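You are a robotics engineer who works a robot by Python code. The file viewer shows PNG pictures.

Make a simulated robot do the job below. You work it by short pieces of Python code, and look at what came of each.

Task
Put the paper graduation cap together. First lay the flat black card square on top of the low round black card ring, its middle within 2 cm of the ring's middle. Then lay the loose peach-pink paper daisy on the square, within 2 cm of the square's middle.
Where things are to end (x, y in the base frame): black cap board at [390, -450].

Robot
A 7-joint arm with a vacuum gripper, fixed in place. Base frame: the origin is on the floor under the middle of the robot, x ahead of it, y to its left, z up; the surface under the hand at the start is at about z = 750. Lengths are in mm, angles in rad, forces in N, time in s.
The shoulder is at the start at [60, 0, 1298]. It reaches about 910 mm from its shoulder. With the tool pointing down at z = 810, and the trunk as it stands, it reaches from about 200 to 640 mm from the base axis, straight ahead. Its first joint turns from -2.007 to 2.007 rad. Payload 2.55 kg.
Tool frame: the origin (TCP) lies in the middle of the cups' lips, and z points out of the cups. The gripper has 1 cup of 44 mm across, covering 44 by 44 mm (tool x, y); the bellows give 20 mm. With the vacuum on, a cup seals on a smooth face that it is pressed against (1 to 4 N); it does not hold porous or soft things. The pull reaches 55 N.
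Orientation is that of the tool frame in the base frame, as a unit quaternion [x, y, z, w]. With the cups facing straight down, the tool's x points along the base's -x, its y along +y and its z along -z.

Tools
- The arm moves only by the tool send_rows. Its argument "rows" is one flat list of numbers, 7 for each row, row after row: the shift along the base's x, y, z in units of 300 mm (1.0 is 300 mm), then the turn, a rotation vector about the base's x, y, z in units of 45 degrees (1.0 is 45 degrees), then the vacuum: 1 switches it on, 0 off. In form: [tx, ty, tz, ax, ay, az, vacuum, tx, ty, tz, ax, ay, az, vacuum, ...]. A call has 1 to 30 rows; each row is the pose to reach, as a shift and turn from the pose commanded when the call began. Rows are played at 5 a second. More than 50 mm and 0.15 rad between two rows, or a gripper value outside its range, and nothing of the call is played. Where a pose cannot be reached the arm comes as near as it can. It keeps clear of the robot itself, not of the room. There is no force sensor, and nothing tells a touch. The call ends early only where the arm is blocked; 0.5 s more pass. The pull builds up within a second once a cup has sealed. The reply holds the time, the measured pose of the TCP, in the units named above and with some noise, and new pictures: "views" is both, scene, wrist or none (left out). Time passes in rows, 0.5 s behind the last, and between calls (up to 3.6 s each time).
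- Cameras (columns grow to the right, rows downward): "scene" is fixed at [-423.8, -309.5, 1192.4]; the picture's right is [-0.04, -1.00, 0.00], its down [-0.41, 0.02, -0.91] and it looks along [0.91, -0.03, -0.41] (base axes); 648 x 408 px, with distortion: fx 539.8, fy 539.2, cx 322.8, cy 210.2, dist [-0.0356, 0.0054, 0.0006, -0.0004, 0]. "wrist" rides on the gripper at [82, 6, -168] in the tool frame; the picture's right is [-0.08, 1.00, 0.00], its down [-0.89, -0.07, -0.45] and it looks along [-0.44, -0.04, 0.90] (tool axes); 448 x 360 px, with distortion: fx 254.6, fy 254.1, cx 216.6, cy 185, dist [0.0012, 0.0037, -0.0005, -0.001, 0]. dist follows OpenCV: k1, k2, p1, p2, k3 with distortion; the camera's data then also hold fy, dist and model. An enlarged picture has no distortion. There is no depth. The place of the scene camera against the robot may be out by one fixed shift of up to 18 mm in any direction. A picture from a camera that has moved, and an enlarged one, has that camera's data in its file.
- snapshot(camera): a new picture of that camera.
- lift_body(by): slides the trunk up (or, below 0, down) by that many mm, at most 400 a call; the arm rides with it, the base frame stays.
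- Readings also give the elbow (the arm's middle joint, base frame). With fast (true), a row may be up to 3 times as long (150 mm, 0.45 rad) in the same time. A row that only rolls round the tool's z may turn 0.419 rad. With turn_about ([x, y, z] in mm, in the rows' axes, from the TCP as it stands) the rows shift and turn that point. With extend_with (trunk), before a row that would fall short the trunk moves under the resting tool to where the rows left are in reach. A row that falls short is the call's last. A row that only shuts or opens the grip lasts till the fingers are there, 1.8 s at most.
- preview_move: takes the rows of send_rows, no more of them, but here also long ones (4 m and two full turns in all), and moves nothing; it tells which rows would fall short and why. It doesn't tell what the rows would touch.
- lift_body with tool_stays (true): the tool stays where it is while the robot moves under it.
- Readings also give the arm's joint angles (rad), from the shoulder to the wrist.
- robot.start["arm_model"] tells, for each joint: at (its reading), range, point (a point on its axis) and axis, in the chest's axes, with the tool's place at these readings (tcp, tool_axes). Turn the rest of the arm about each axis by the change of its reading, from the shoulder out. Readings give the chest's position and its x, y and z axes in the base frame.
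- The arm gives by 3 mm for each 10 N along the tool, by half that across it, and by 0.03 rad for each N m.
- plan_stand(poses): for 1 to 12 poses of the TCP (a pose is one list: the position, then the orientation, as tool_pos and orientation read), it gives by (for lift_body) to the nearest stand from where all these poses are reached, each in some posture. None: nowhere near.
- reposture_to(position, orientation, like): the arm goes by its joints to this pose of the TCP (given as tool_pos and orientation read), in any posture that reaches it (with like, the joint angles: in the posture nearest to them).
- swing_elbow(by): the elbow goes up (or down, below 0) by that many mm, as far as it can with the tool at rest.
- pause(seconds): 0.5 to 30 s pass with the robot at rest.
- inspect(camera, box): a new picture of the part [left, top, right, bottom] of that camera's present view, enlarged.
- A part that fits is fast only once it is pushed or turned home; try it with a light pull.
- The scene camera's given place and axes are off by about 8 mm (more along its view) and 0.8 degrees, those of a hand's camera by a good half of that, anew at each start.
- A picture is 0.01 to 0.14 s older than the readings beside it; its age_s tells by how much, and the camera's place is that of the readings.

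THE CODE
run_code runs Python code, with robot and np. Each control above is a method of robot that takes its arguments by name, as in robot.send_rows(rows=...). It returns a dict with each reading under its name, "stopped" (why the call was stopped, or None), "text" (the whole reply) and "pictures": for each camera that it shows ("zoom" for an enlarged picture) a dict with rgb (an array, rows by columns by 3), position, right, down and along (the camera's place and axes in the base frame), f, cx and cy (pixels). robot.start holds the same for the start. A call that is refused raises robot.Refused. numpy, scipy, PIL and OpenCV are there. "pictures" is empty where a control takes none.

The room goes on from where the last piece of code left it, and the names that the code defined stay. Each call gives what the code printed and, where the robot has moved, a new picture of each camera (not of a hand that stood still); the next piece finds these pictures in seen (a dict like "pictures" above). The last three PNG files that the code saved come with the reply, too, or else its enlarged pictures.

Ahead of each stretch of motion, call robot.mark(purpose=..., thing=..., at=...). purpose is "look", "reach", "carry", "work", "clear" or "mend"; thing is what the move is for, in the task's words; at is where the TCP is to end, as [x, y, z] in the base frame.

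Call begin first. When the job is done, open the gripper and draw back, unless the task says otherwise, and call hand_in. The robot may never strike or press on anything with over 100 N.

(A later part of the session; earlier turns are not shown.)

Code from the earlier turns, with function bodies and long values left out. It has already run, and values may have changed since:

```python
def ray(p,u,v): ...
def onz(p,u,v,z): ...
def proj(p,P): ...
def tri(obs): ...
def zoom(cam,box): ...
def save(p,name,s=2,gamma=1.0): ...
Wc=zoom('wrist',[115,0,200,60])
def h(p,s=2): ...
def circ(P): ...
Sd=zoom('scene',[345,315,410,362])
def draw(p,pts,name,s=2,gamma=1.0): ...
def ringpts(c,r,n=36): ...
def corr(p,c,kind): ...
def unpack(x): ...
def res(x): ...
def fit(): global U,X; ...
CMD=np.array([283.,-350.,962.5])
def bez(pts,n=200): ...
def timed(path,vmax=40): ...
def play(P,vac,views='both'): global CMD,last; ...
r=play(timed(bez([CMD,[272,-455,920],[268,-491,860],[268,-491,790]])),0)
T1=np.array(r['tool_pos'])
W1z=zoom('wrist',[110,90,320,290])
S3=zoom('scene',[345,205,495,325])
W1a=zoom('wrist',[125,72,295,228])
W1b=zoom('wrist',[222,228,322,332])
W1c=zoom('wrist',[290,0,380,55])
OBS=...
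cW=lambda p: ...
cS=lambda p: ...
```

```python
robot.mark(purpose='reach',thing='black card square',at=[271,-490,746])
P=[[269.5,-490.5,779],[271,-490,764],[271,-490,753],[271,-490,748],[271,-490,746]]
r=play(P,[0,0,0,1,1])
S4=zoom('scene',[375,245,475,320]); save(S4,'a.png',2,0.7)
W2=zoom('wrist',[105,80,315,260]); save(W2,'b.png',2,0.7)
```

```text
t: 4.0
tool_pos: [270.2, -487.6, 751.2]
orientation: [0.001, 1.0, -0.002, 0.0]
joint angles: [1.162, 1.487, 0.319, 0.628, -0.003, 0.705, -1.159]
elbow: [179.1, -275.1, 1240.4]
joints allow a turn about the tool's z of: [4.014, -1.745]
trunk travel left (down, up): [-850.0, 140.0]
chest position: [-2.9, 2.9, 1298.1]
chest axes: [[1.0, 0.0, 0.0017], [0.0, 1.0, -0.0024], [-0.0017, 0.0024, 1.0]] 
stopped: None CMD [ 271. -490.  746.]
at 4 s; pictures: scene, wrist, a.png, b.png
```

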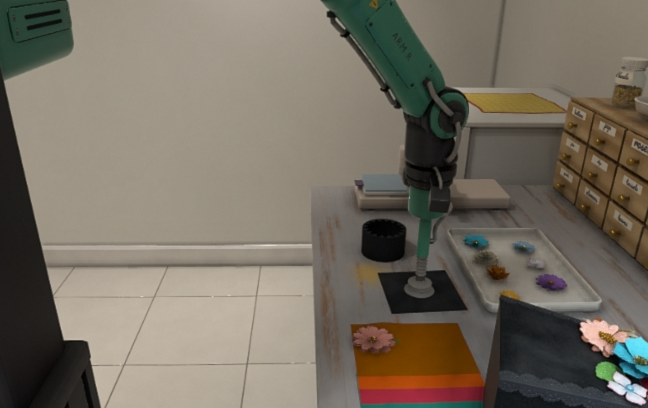

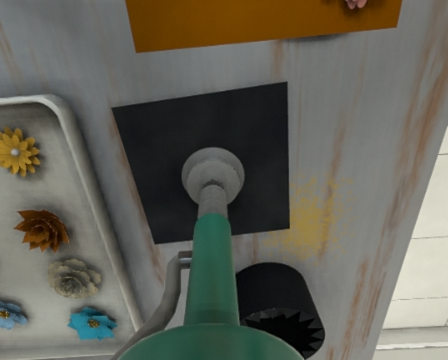

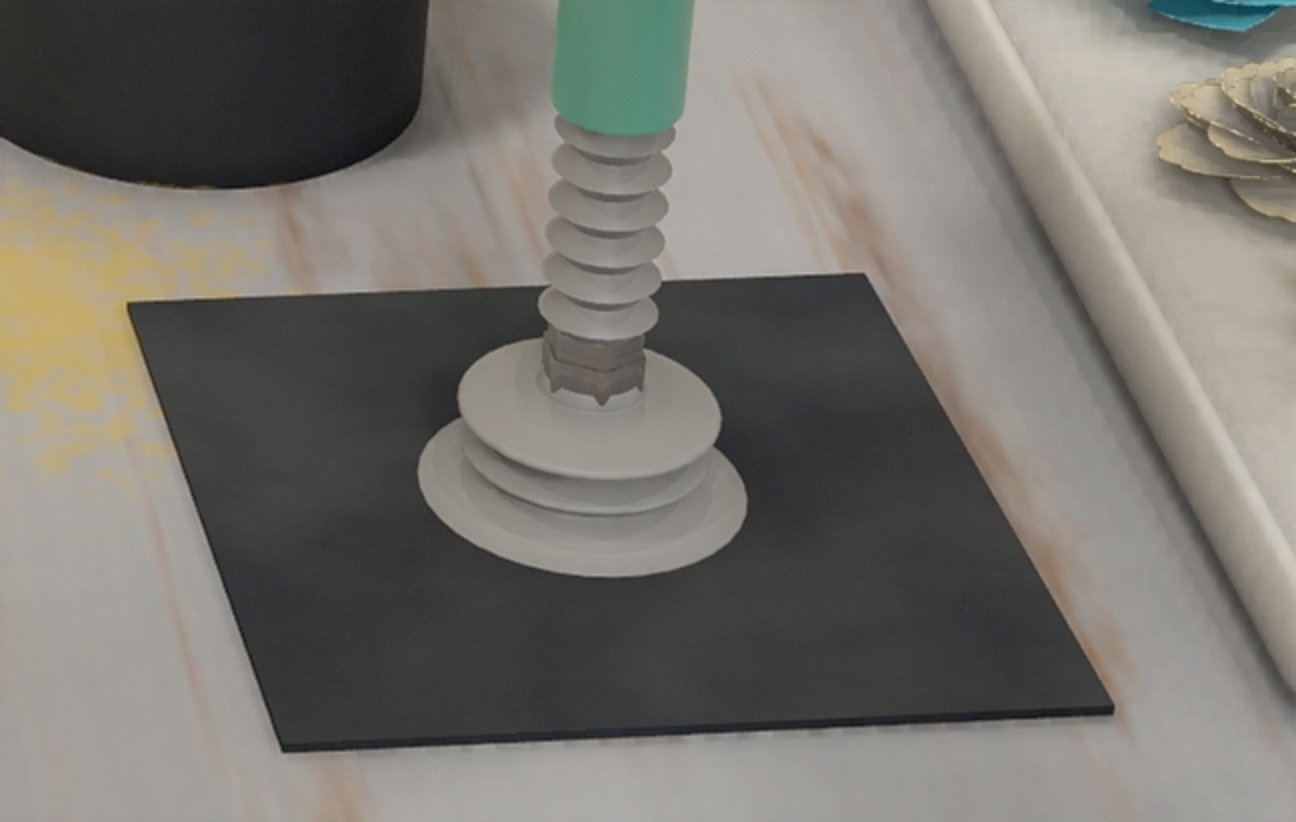

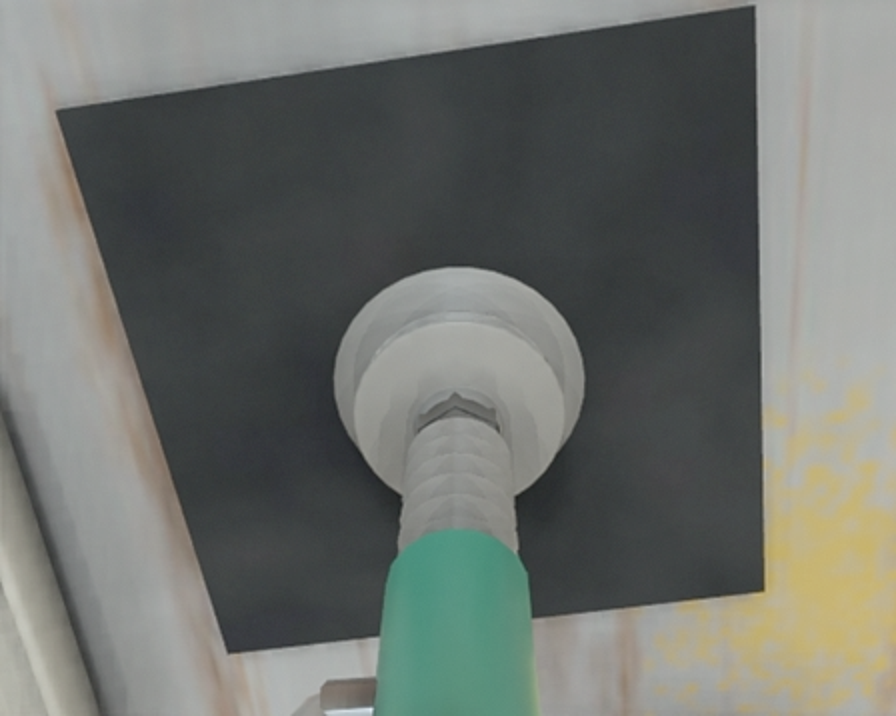

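```python
path=bez([CMD,[271,-490,835],[275,-489,850],[392,-449,850],[392,-449,806]])
print('lowest z once the card overlaps the ring', path[path[:,0]+60>355][:,2].min())
robot.mark(purpose='carry',thing='black card square',at=[392,-449,796])
r=play(timed(path,36),1)
T3=np.array(r['tool_pos'])
S5=zoom('scene',[335,195,435,275]); save(S5,'a.png',2,0.7)
W3=zoom('wrist',[100,70,320,260]); save(W3,'b.png',2,0.7)
```

```text
lowest z once the card overlaps the ring 806.0
t: 6.8
tool_pos: [390.3, -448.5, 805.1]
orientation: [0.001, 1.0, 0.001, 0.001]
joint angles: [0.937, 1.408, 0.283, 0.641, 0.002, 0.813, -0.935]
elbow: [242.5, -244.8, 1267.2]
joints allow a turn about the tool's z of: [3.84, -1.92]
trunk travel left (down, up): [-850.0, 140.0]
chest position: [-2.0, 0.8, 1297.3]
chest axes: [[1.0, 0.0, 0.0014], [0.0, 1.0, -0.0015], [-0.0014, 0.0015, 1.0]] 
stopped: None CMD [ 392. -449.  806.]
at 7 s; pictures: scene, wrist, a.png, b.png
```

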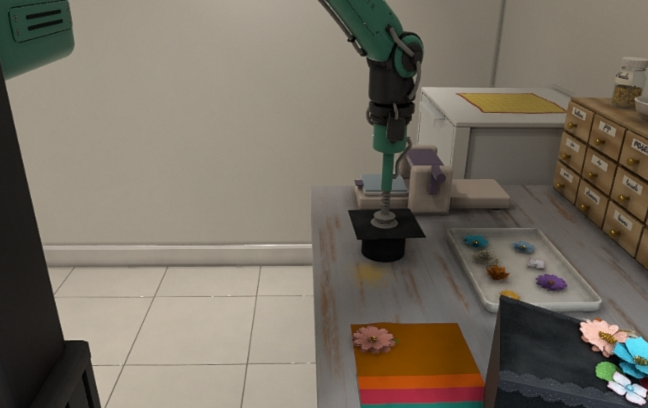

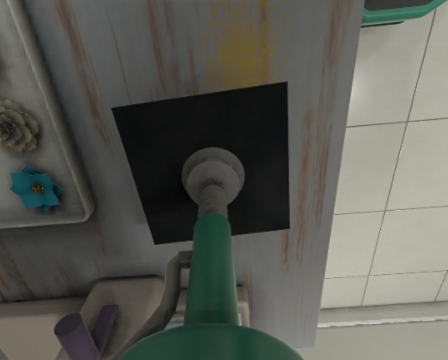

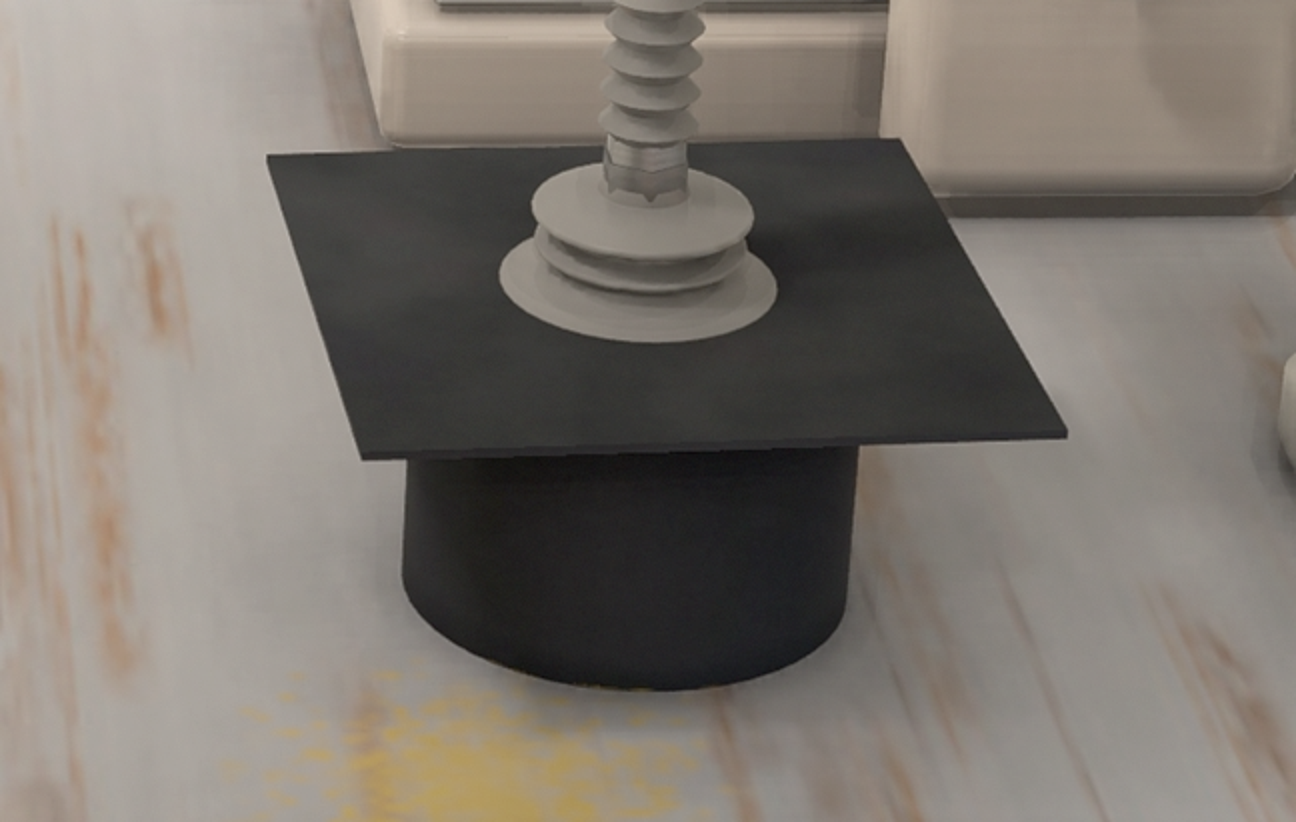

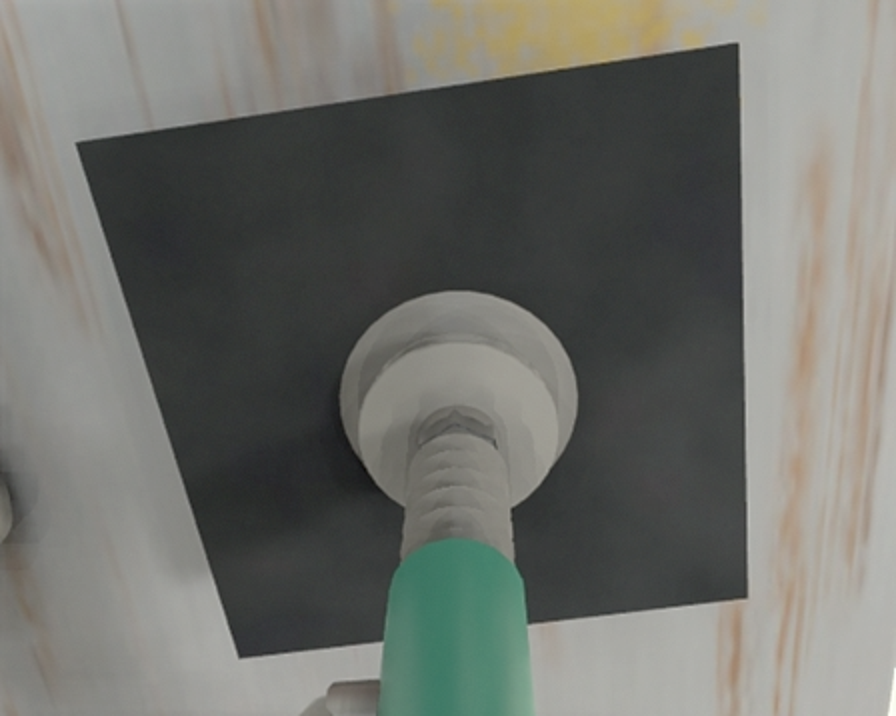

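```python
cw=h([(748,598),(239,658),(76,143),(739,43)]); cs=h([(267,155),(901,138),(1067,432),(361,454)])
for z in (804,805,806,807):
    A=np.array([onz(cW(W3),*q,z) for q in cw]);B=np.array([onz(cS(S5),*q,z) for q in cs])
    print(z,A.mean(0),np.mean([np.linalg.norm(A[i]-A[i-1]) for i in range(4)]).round(2),B.mean(0),np.mean([np.linalg.norm(B[i]-B[i-1]) for i in range(4)]).round(2))
print([tri([(cW(W3),*a),(cS(S5),*b)]) for a,b in zip(cw,cs)])
print('ring bottom',circ([onz(cS(S5),*q,U['tz']) for q in h([(402,575),(430,626),(500,666),(580,686),(650,691),(740,682),(810,655),(845,610)])]))
print(robot.pause.__doc__)
```

```text
804 [ 389.939 -450.458  804.   ] 109.84 [ 392.697 -449.364  804.   ] 110.41
805 [ 389.485 -450.407  805.   ] 109.17 [ 390.635 -449.033  805.   ] 110.12
806 [ 389.031 -450.357  806.   ] 108.5 [ 388.572 -448.702  806.   ] 109.84
807 [ 388.578 -450.306  807.   ] 107.84 [ 386.509 -448.371  807.   ] 109.56
[(array([ 441.341, -391.523,  804.919]), [0.9494277945433165, 0.9494277945432096]), (array([ 446.04 , -500.529,  806.454]), [0.501425919583592, 0.5014259195836378]), (array([ 338.315, -507.473,  805.428]), [0.4740374905107993, 0.47403749051051053]), (array([ 331.863, -398.403,  804.868]), [0.9663931162609687, 0.966393116260996])]
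ring bottom (array([ 394.2, -448.8,   37.1]), np.float64(0.13))
None
at 7 s; pictures: none, as the robot has not moved
```

```python
robot.mark(purpose='carry',thing='black card square',at=[393,-449,795.5])
r=play([[393,-449,802],[393,-449,798],[393,-449,795.5]],1)
S6=zoom('scene',[335,195,435,275]); save(S6,'a.png',2,0.7)
```

```text
t: 7.7
tool_pos: [392.3, -450.2, 795.7]
orientation: [0.001, 1.0, 0.0, 0.001]
joint angles: [0.934, 1.454, 0.262, 0.607, 0.002, 0.819, -0.934]
elbow: [242.6, -246.1, 1257.2]
joints allow a turn about the tool's z of: [3.84, -1.92]
trunk travel left (down, up): [-850.0, 140.0]
chest position: [-2.1, 0.9, 1297.3]
chest axes: [[1.0, 0.0, 0.0014], [0.0, 1.0, -0.0016], [-0.0014, 0.0016, 1.0]] 
stopped: None CMD [ 393.  -449.   795.5]
at 8 s; pictures: scene, wrist, a.png
```

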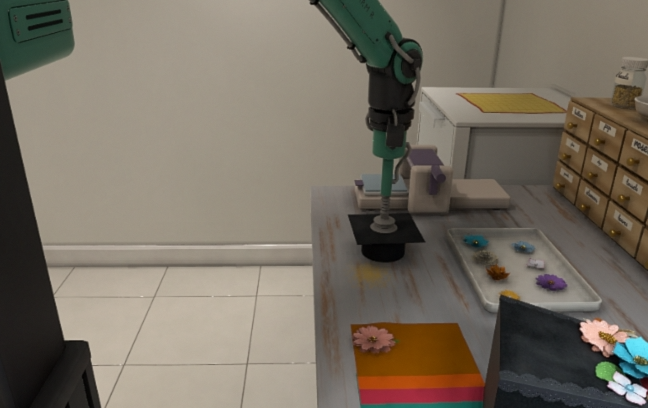

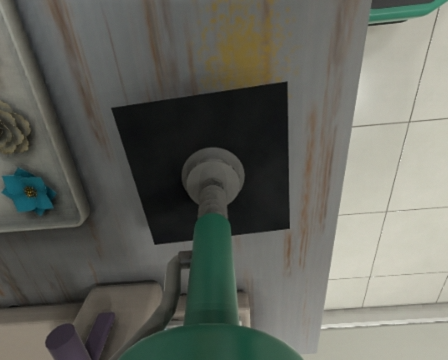

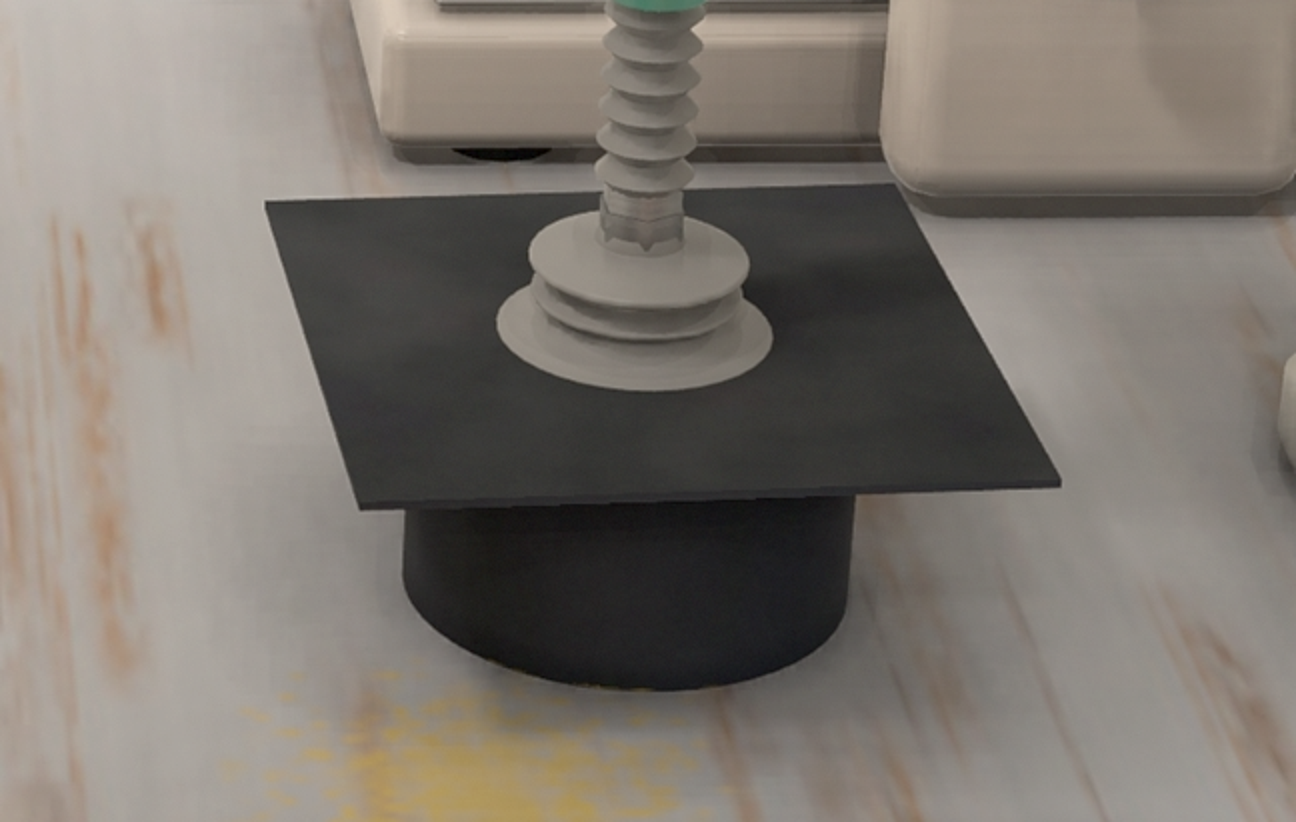

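```python
print(onz(cW(Wc),*h([(472,112)])[0],755))
robot.mark(purpose='clear',thing='black card square',at=[393,-449,815])
r=play([CMD,CMD,CMD+[0,0,2],CMD+[0,0,9],[393,-449,815]],0)
S7=zoom('scene',[335,195,435,275]); save(S7,'c.png',2,0.7)
W4=zoom('wrist',[100,70,320,260])
c=r['pictures']['scene']['rgb']
d=np.abs(S7['rgb'][220:260,170:540].astype(float)-S6['rgb'][220:260,170:540]).mean(); print('change at the front edge',d)
if d<8:
    robot.mark(purpose='reach',thing='peach-pink paper daisy',at=[149,-404,757])
    r=play(timed(bez([CMD,[370,-445,845],[170,-408,850],[149,-404,830],[149,-404,785]]),45),0)
    T5=np.array(r['tool_pos'])
    W5=zoom('wrist',[150,95,280,215]); save(W5,'a.png',2,0.9)
    S8=zoom('scene',[335,285,425,360]); save(S8,'b.png',2,0.9)
```

```text
[ 149.622 -404.134  755.   ]
t: 10.2
tool_pos: [391.9, -449.0, 815.7]
orientation: [0.001, 1.0, 0.0, 0.0]
joint angles: [0.934, 1.344, 0.312, 0.689, 0.002, 0.796, -0.934]
elbow: [244.8, -245.2, 1283.8]
joints allow a turn about the tool's z of: [3.84, -1.92]
trunk travel left (down, up): [-850.0, 140.0]
chest position: [1.5, -1.4, 1298.4]
chest axes: [[1.0, 0.0, -0.0007], [0.0, 1.0, 0.0009], [0.0007, -0.0009, 1.0]] 
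stopped: None CMD [ 393. -449.  815.]
change at the front edge 3.408963963963964
t: 13.2
tool_pos: [149.8, -404.8, 785.2]
orientation: [0.001, 1.0, 0.001, 0.001]
joint angles: [1.354, 0.93, 0.693, 1.201, 0.003, 0.316, -1.356]
elbow: [119.0, -274.0, 1349.6]
joints allow a turn about the tool's z of: [4.363, -1.571]
trunk travel left (down, up): [-850.0, 140.0]
chest position: [-0.4, -0.3, 1297.8]
chest axes: [[1.0, 0.0, 0.0003], [0.0, 1.0, 0.0009], [-0.0003, -0.0009, 1.0]] 
stopped: None CMD [ 149. -404.  785.]
at 13 s; pictures: scene, wrist, c.png, a.png, b.png
```

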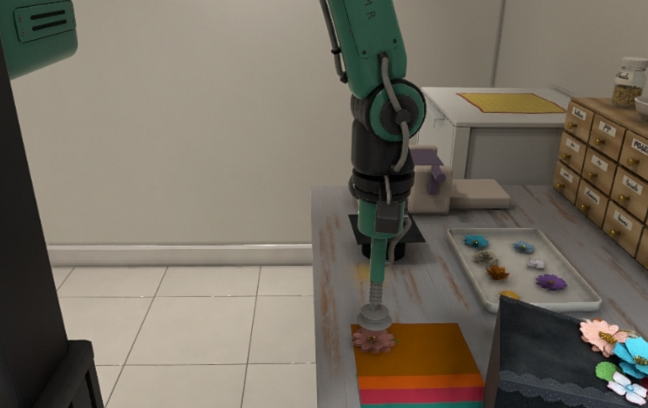

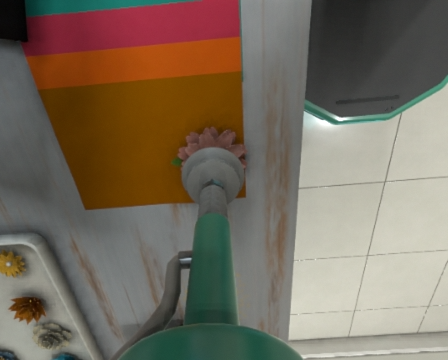

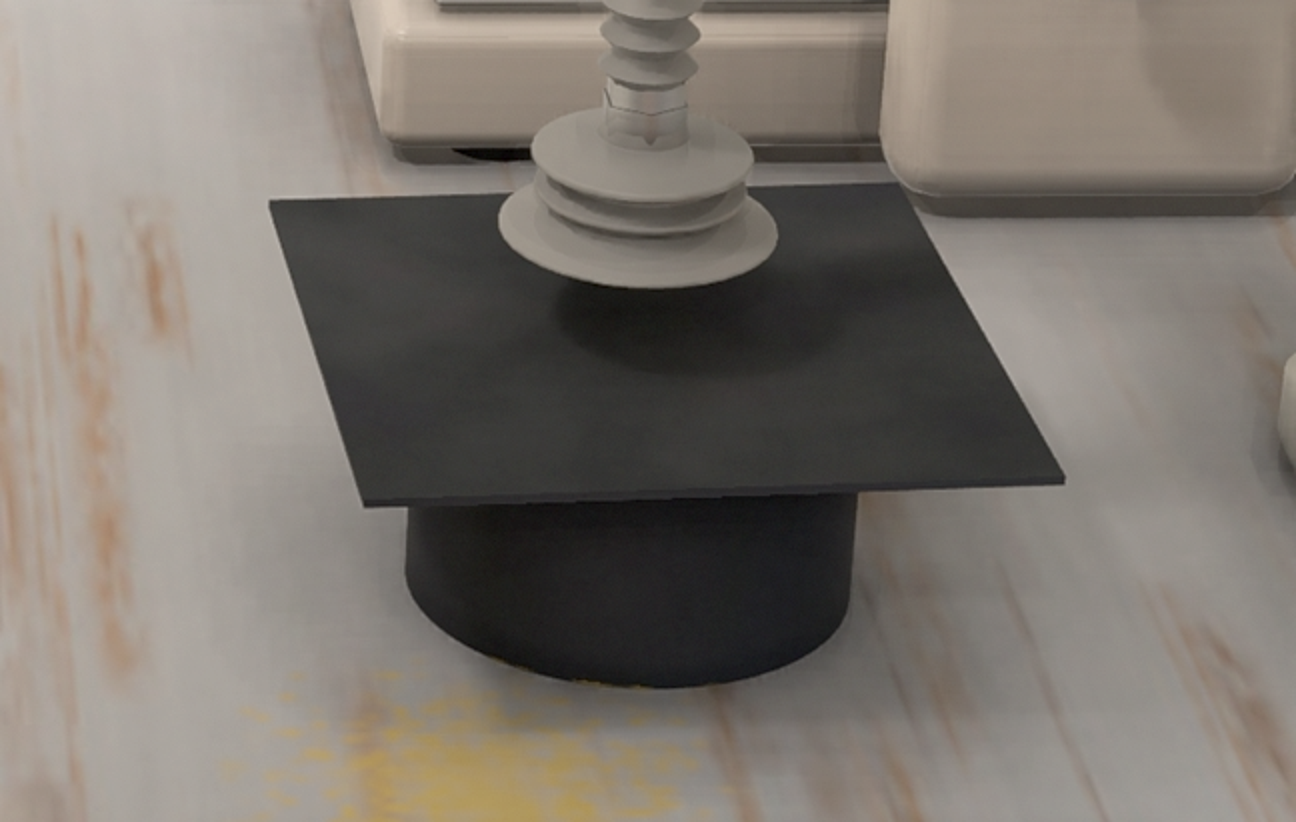

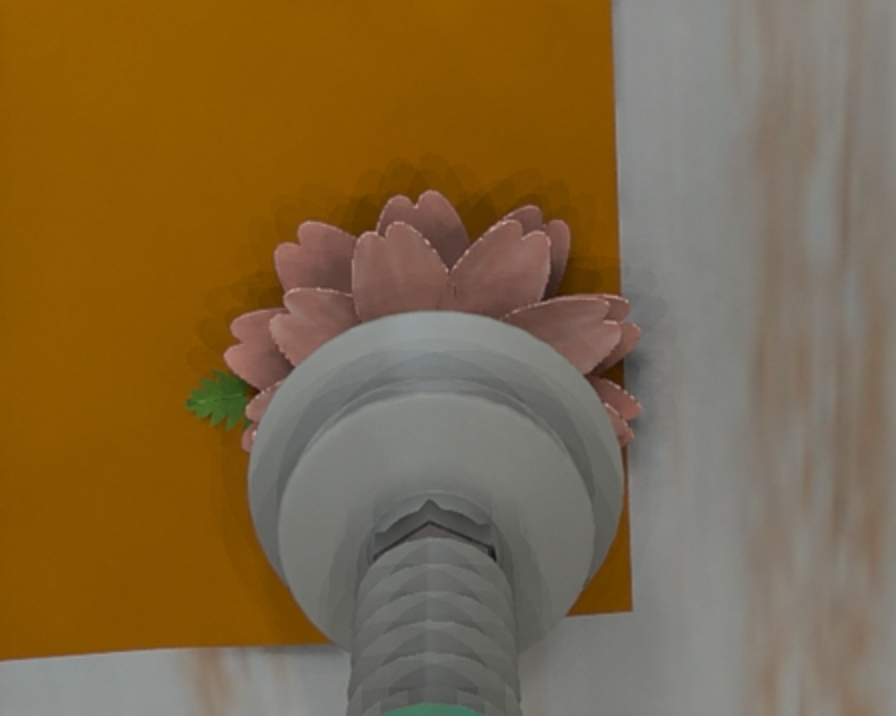

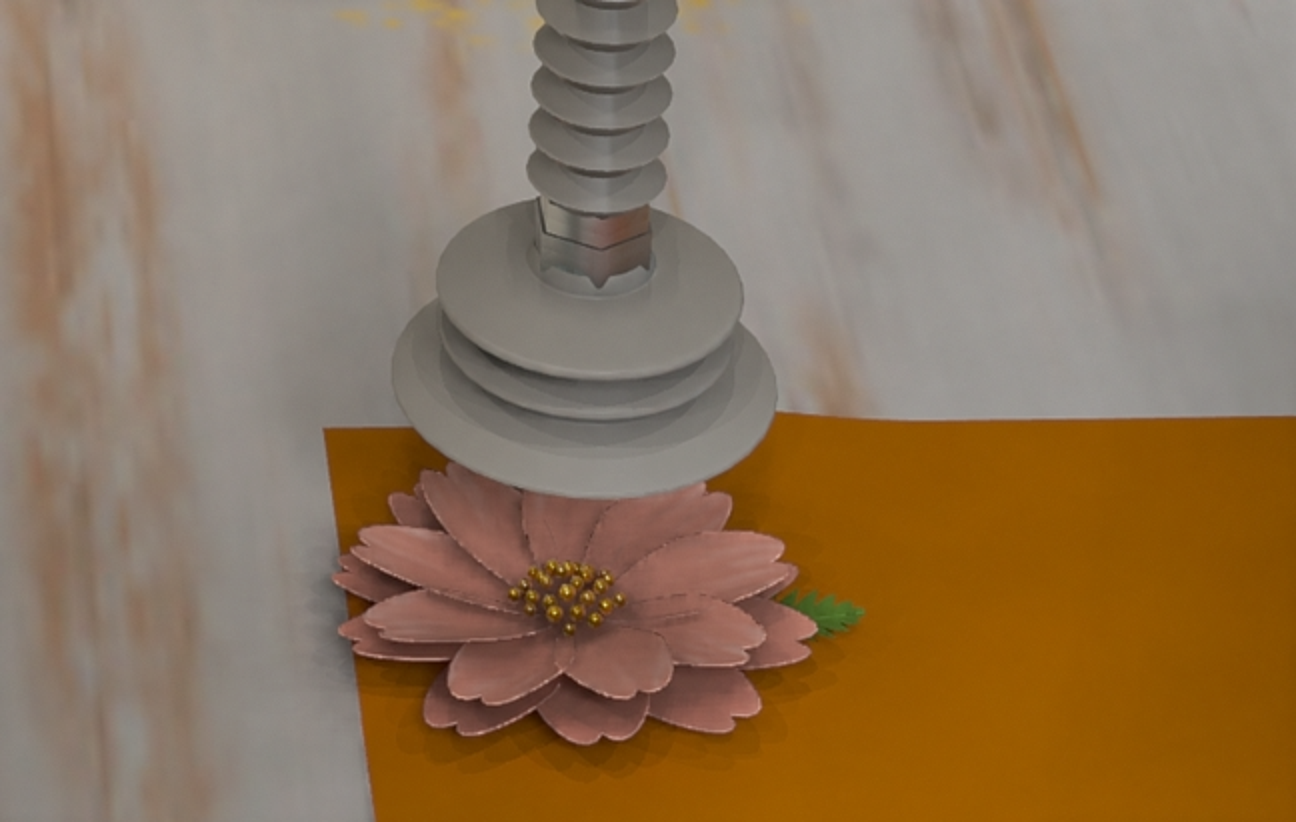

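```python
OBS+=[('s',S8,('cup',T5),h([(391,370),(405,415),(460,467),(530,491),(600,498),(690,484),(755,442),(777,392),(760,342),(412,320)]))]
fit()
for a,b in [((384,235),(637,692)),((523,236),(482,697)),((416,205),(603,737)),((300,245),(735,717)),((545,224),(459,728)),((242,343),(803,643)),((186,405),(864,614)),((632,611),(323,428)),((289,312),(747,651)),((604,320),(379,630))]:
    P_,e=tri([(cW(W5),*h([a])[0]),(cS(S8),*h([b])[0])]); print(P_,np.round(e,2), np.linalg.norm(P_[:2]-[149.3,-404]).round(1))
```

```text
w [ 1.647  3.629  7.402 -0.004  0.009 -0.   ] +- [0.523 0.594 0.902 0.002 0.002 0.002]
s [10.839 -6.989  9.064 -0.004 -0.006 -0.014] +- [2.226 1.741 1.095 0.002 0.003 0.002]
tz 748.809 +- 0.674
sq [ 271.101 -489.691    0.064  109.608] +- [0.712 0.372 0.003 0.305]
ring [ 393.835 -448.751   36.638   44.952] +- [0.864 0.56  0.159 0.254]
cr 22.427 +- 0.183
daisy [ 147.727 -404.045  756.298] +- [0.916 0.498 0.934]
cost 12.575338878825706 154
[ 124.355 -409.091  760.173] [0.17 0.17] 25.5
[ 126.49  -391.606  757.948] [0.15 0.15] 26.0
[ 122.    -405.026  755.722] [0.28 0.28] 27.3
[ 126.201 -420.652  754.95 ] [0.45 0.45] 28.5
[ 126.226 -388.82   753.819] [0.43 0.43] 27.6
[ 138.648 -430.122  755.491] [0.65 0.65] 28.2
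[ 148.103 -439.329  752.156] [0.35 0.35] 35.3
[ 186.328 -378.196  751.347] [0.23 0.23] 45.1
[ 134.037 -422.867  758.117] [0.52 0.52] 24.3
[ 138.649 -381.215  757.831] [0.35 0.35] 25.2
at 13 s; pictures: none, as the robot has not moved
```

```python
robot.mark(purpose='reach',thing='peach-pink paper daisy',at=[149,-404,755.5])
r=play([[149,-404,776],[149,-404,765],[149,-404,759],[149,-404,755.5]],[0,0,1,1])
W6=zoom('wrist',[150,115,280,235]); save(W6,'a.png',2,0.9)
S9=zoom('scene',[335,285,425,360]); save(S9,'b.png',2,0.9)
```

```text
t: 14.4
tool_pos: [148.9, -403.9, 757.0]
orientation: [0.001, 1.0, -0.001, 0.0]
joint angles: [1.354, 1.028, 0.681, 1.129, 0.002, 0.302, -1.354]
elbow: [117.2, -281.6, 1323.8]
joints allow a turn about the tool's z of: [4.363, -1.571]
trunk travel left (down, up): [-850.0, 140.0]
chest position: [0.1, -0.2, 1297.8]
chest axes: [[1.0, 0.0001, 0.0004], [-0.0001, 1.0, -0.0001], [-0.0004, 0.0001, 1.0]] 
stopped: None CMD [ 149.  -404.   755.5]
at 14 s; pictures: scene, wrist, a.png, b.png
```

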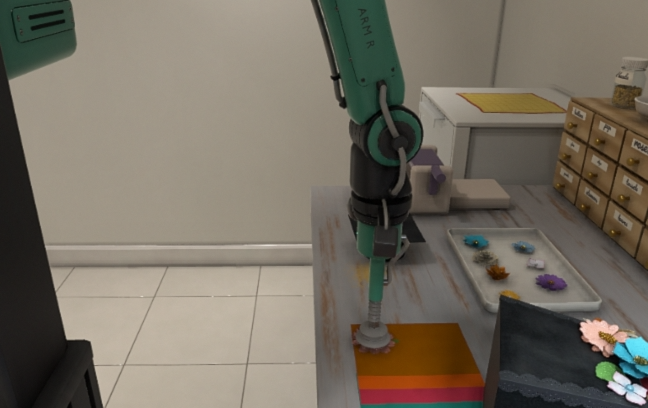

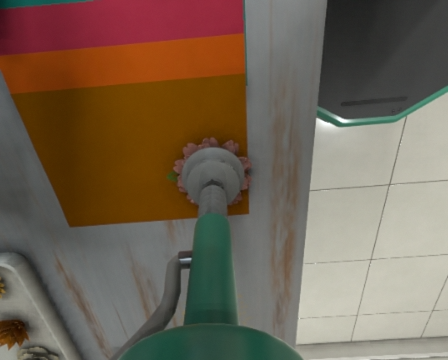

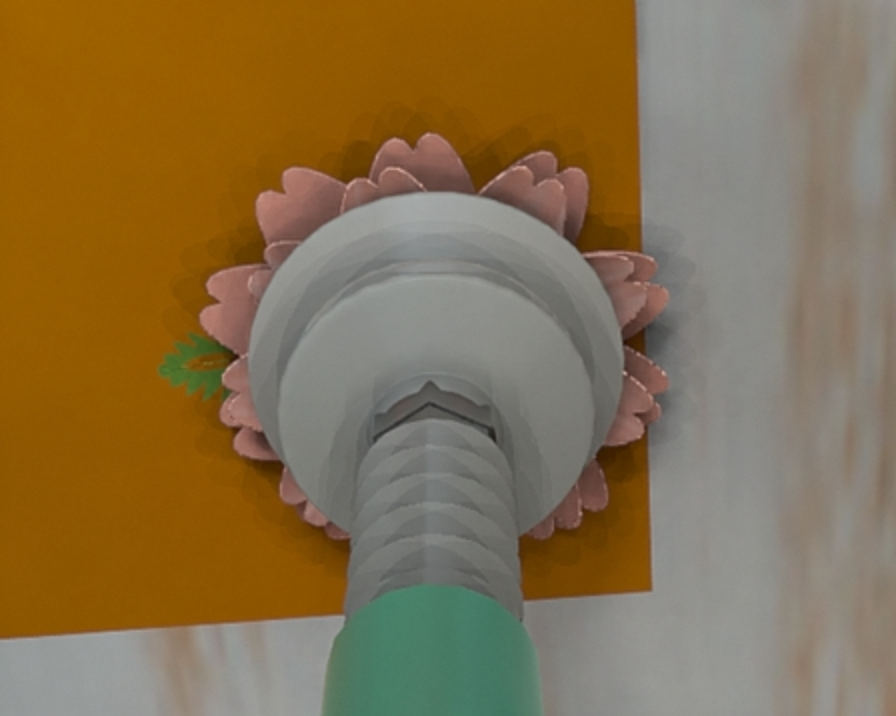

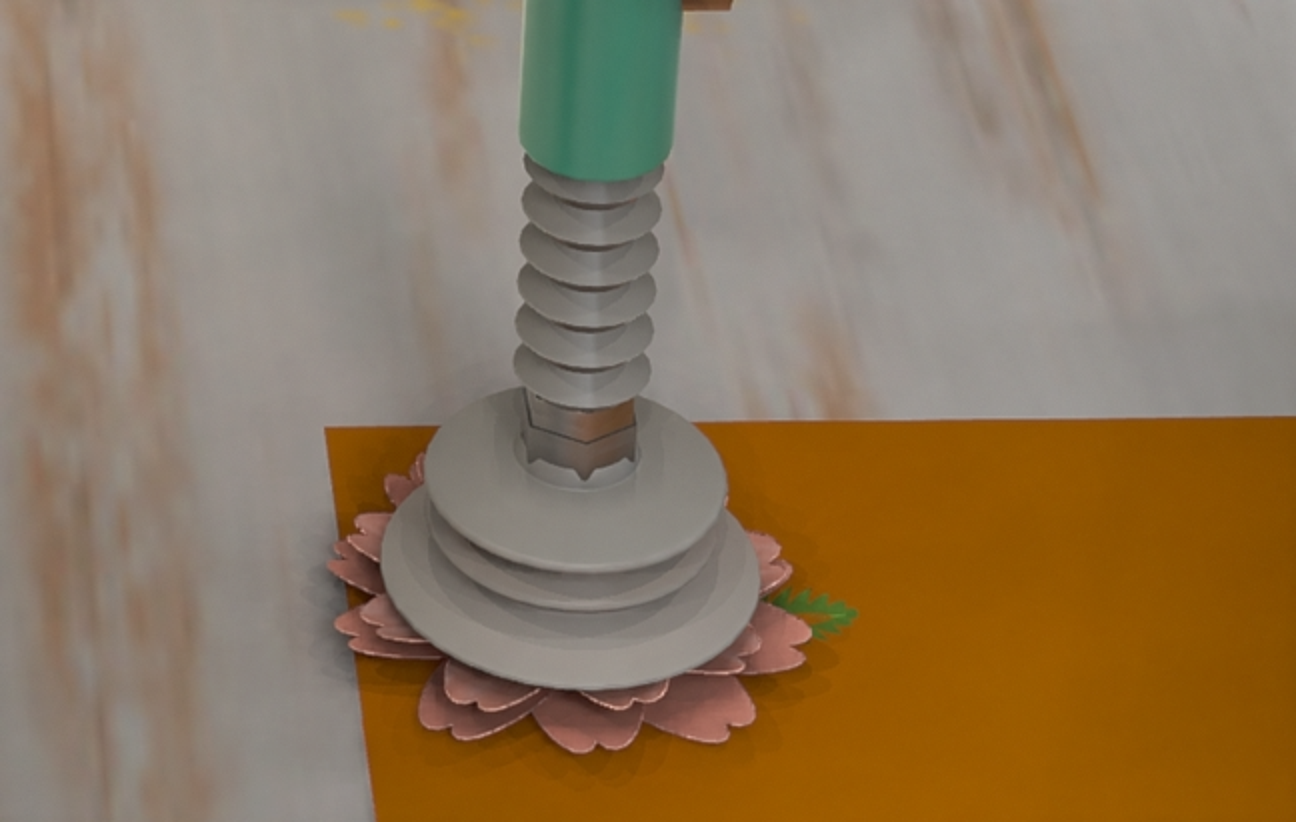

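```python
robot.mark(purpose='carry',thing='peach-pink paper daisy',at=[393,-450,803])
r=play([[149,-404,759],[149,-404,770],[152,-404.5,786]],1)
W7=zoom('wrist',[150,115,280,235]); save(W7,'a.png',2,0.9)
S10=zoom('scene',[335,285,425,360]); save(S10,'b.png',2,0.9)
```

```text
t: 16.0
tool_pos: [150.4, -404.0, 787.1]
orientation: [0.001, 1.0, 0.002, 0.001]
joint angles: [1.349, 0.93, 0.689, 1.201, 0.002, 0.323, -1.351]
elbow: [121.5, -275.6, 1347.8]
joints allow a turn about the tool's z of: [4.363, -1.571]
trunk travel left (down, up): [-850.0, 140.0]
chest position: [-0.5, -0.2, 1297.7]
chest axes: [[1.0, 0.0, 0.0004], [0.0, 1.0, 0.0005], [-0.0004, -0.0005, 1.0]] 
stopped: None CMD [ 152.  -404.5  786. ]
at 16 s; pictures: scene, wrist, a.png, b.png
```

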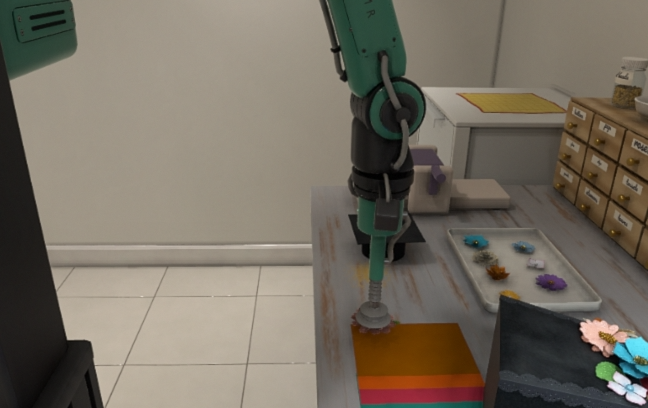

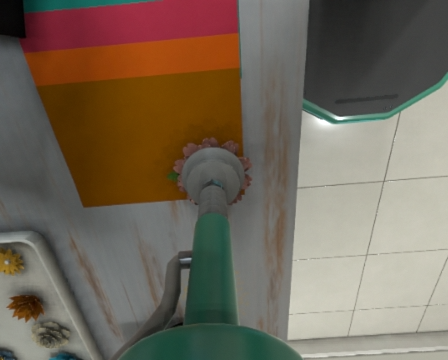

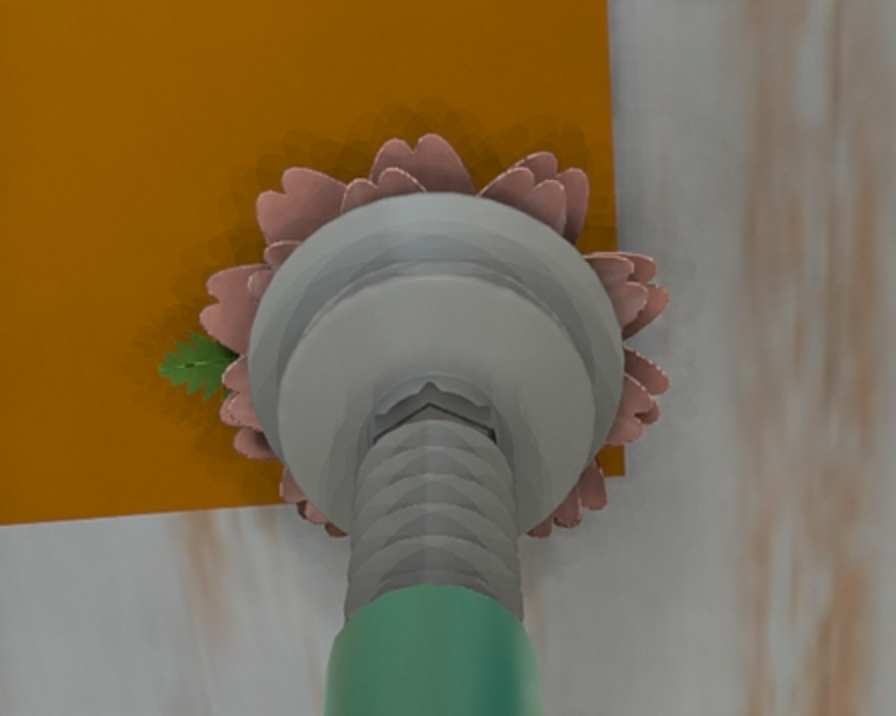

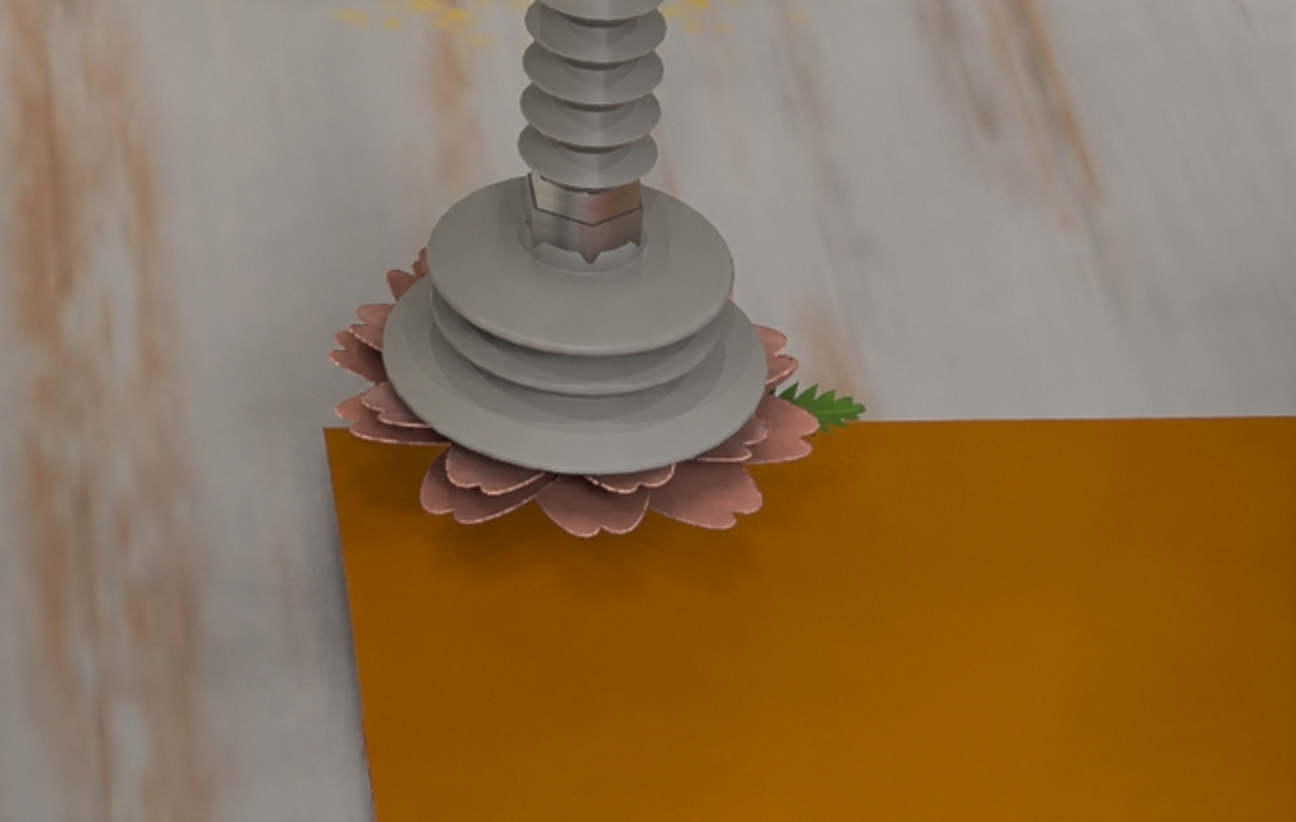

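```python
B=np.array([onz(cS(S7),*q,796) for q in h([(270,200),(901,183),(1065,477),(364,500)])]);print('square',B.mean(0))
path=bez([CMD,[165,-407,840],[260,-425,850],[393,-450,858],[393,-450,830],[393,-450,809]])
print('lowest z over the card edge',path[(path[:,0]>295)&(path[:,0]<380)][:,2].min())
robot.mark(purpose='carry',thing='peach-pink paper daisy',at=[393,-450,803])
P=np.vstack([timed(path,42),[[393,-450,805.5],[393,-450,803]]])
r=play(P,1)
W8=zoom('wrist',[100,70,320,260]); save(W8,'a.png',2,0.8)
S11=zoom('scene',[335,195,435,275]); save(S11,'b.png',2,0.7)
```

```text
square [ 392.17  -449.882  796.   ]
lowest z over the card edge 833.1241713398086
t: 19.0
tool_pos: [391.7, -450.1, 804.4]
orientation: [0.0, 1.0, 0.0, 0.0]
joint angles: [0.935, 1.403, 0.284, 0.646, 0.0, 0.81, -0.934]
elbow: [243.7, -245.9, 1270.4]
joints allow a turn about the tool's z of: [3.84, -1.92]
trunk travel left (down, up): [-850.0, 140.0]
chest position: [-0.1, -0.1, 1297.6]
chest axes: [[1.0, 0.0, 0.0], [0.0, 1.0, 0.0002], [0.0, -0.0002, 1.0]] 
stopped: None CMD [ 393. -450.  803.]
at 19 s; pictures: scene, wrist, a.png, b.png
```

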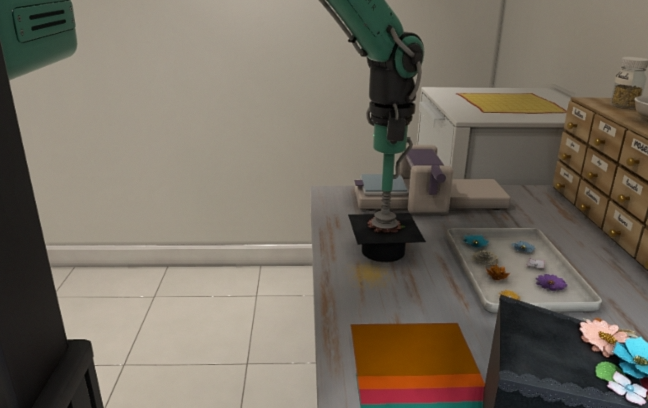

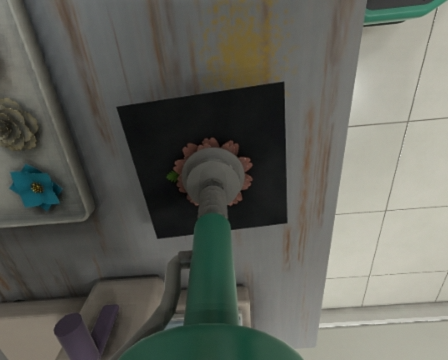

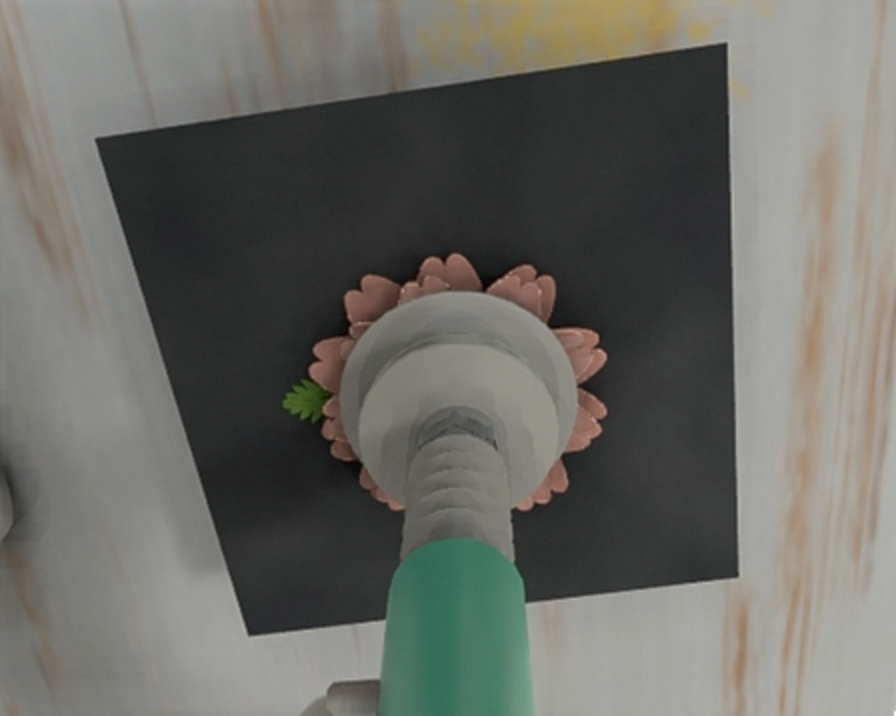

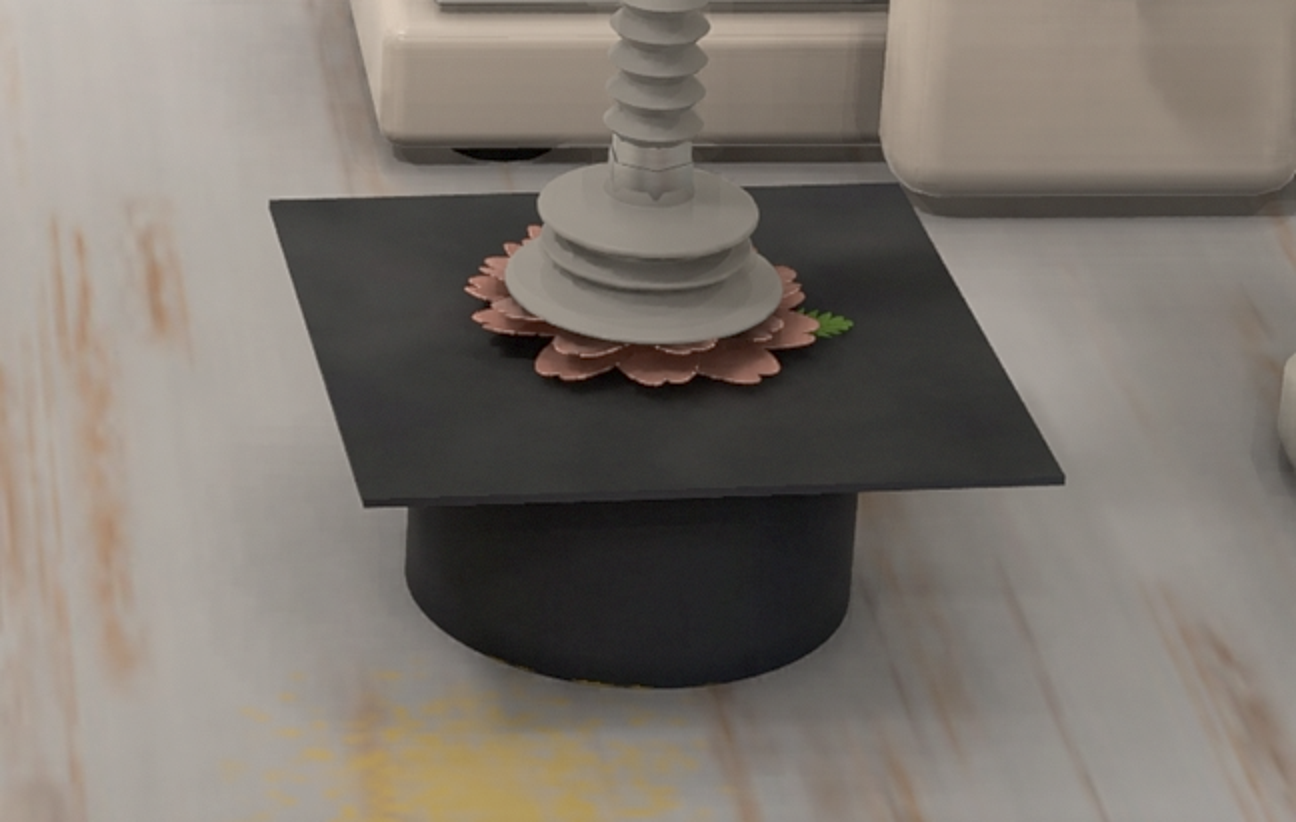

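```python
robot.mark(purpose='clear',thing='peach-pink paper daisy',at=[393,-450,905])
P=np.vstack([[CMD,CMD,CMD+[0,0,1]],timed(bez([CMD+[0,0,1],[393,-450,905]]),30)])
r=play(P,0)
W9=zoom('wrist',[130,50,290,190]); save(W9,'a.png',2,0.8)
S12=zoom('scene',[335,195,435,275]); save(S12,'b.png',2,0.7)
```

```text
t: 22.1
tool_pos: [392.5, -450.0, 903.8]
orientation: [0.0, 1.0, 0.001, 0.0]
joint angles: [0.934, 1.07, 0.356, 0.867, 0.0, 0.85, -0.932]
elbow: [236.2, -238.9, 1359.5]
joints allow a turn about the tool's z of: [3.84, -1.92]
trunk travel left (down, up): [-850.0, 140.0]
chest position: [1.2, -0.6, 1297.9]
chest axes: [[1.0, 0.0, -0.0007], [0.0, 1.0, 0.0009], [0.0007, -0.0009, 1.0]] 
stopped: None CMD [ 393. -450.  905.]
at 22 s; pictures: scene, wrist, a.png, b.png
```

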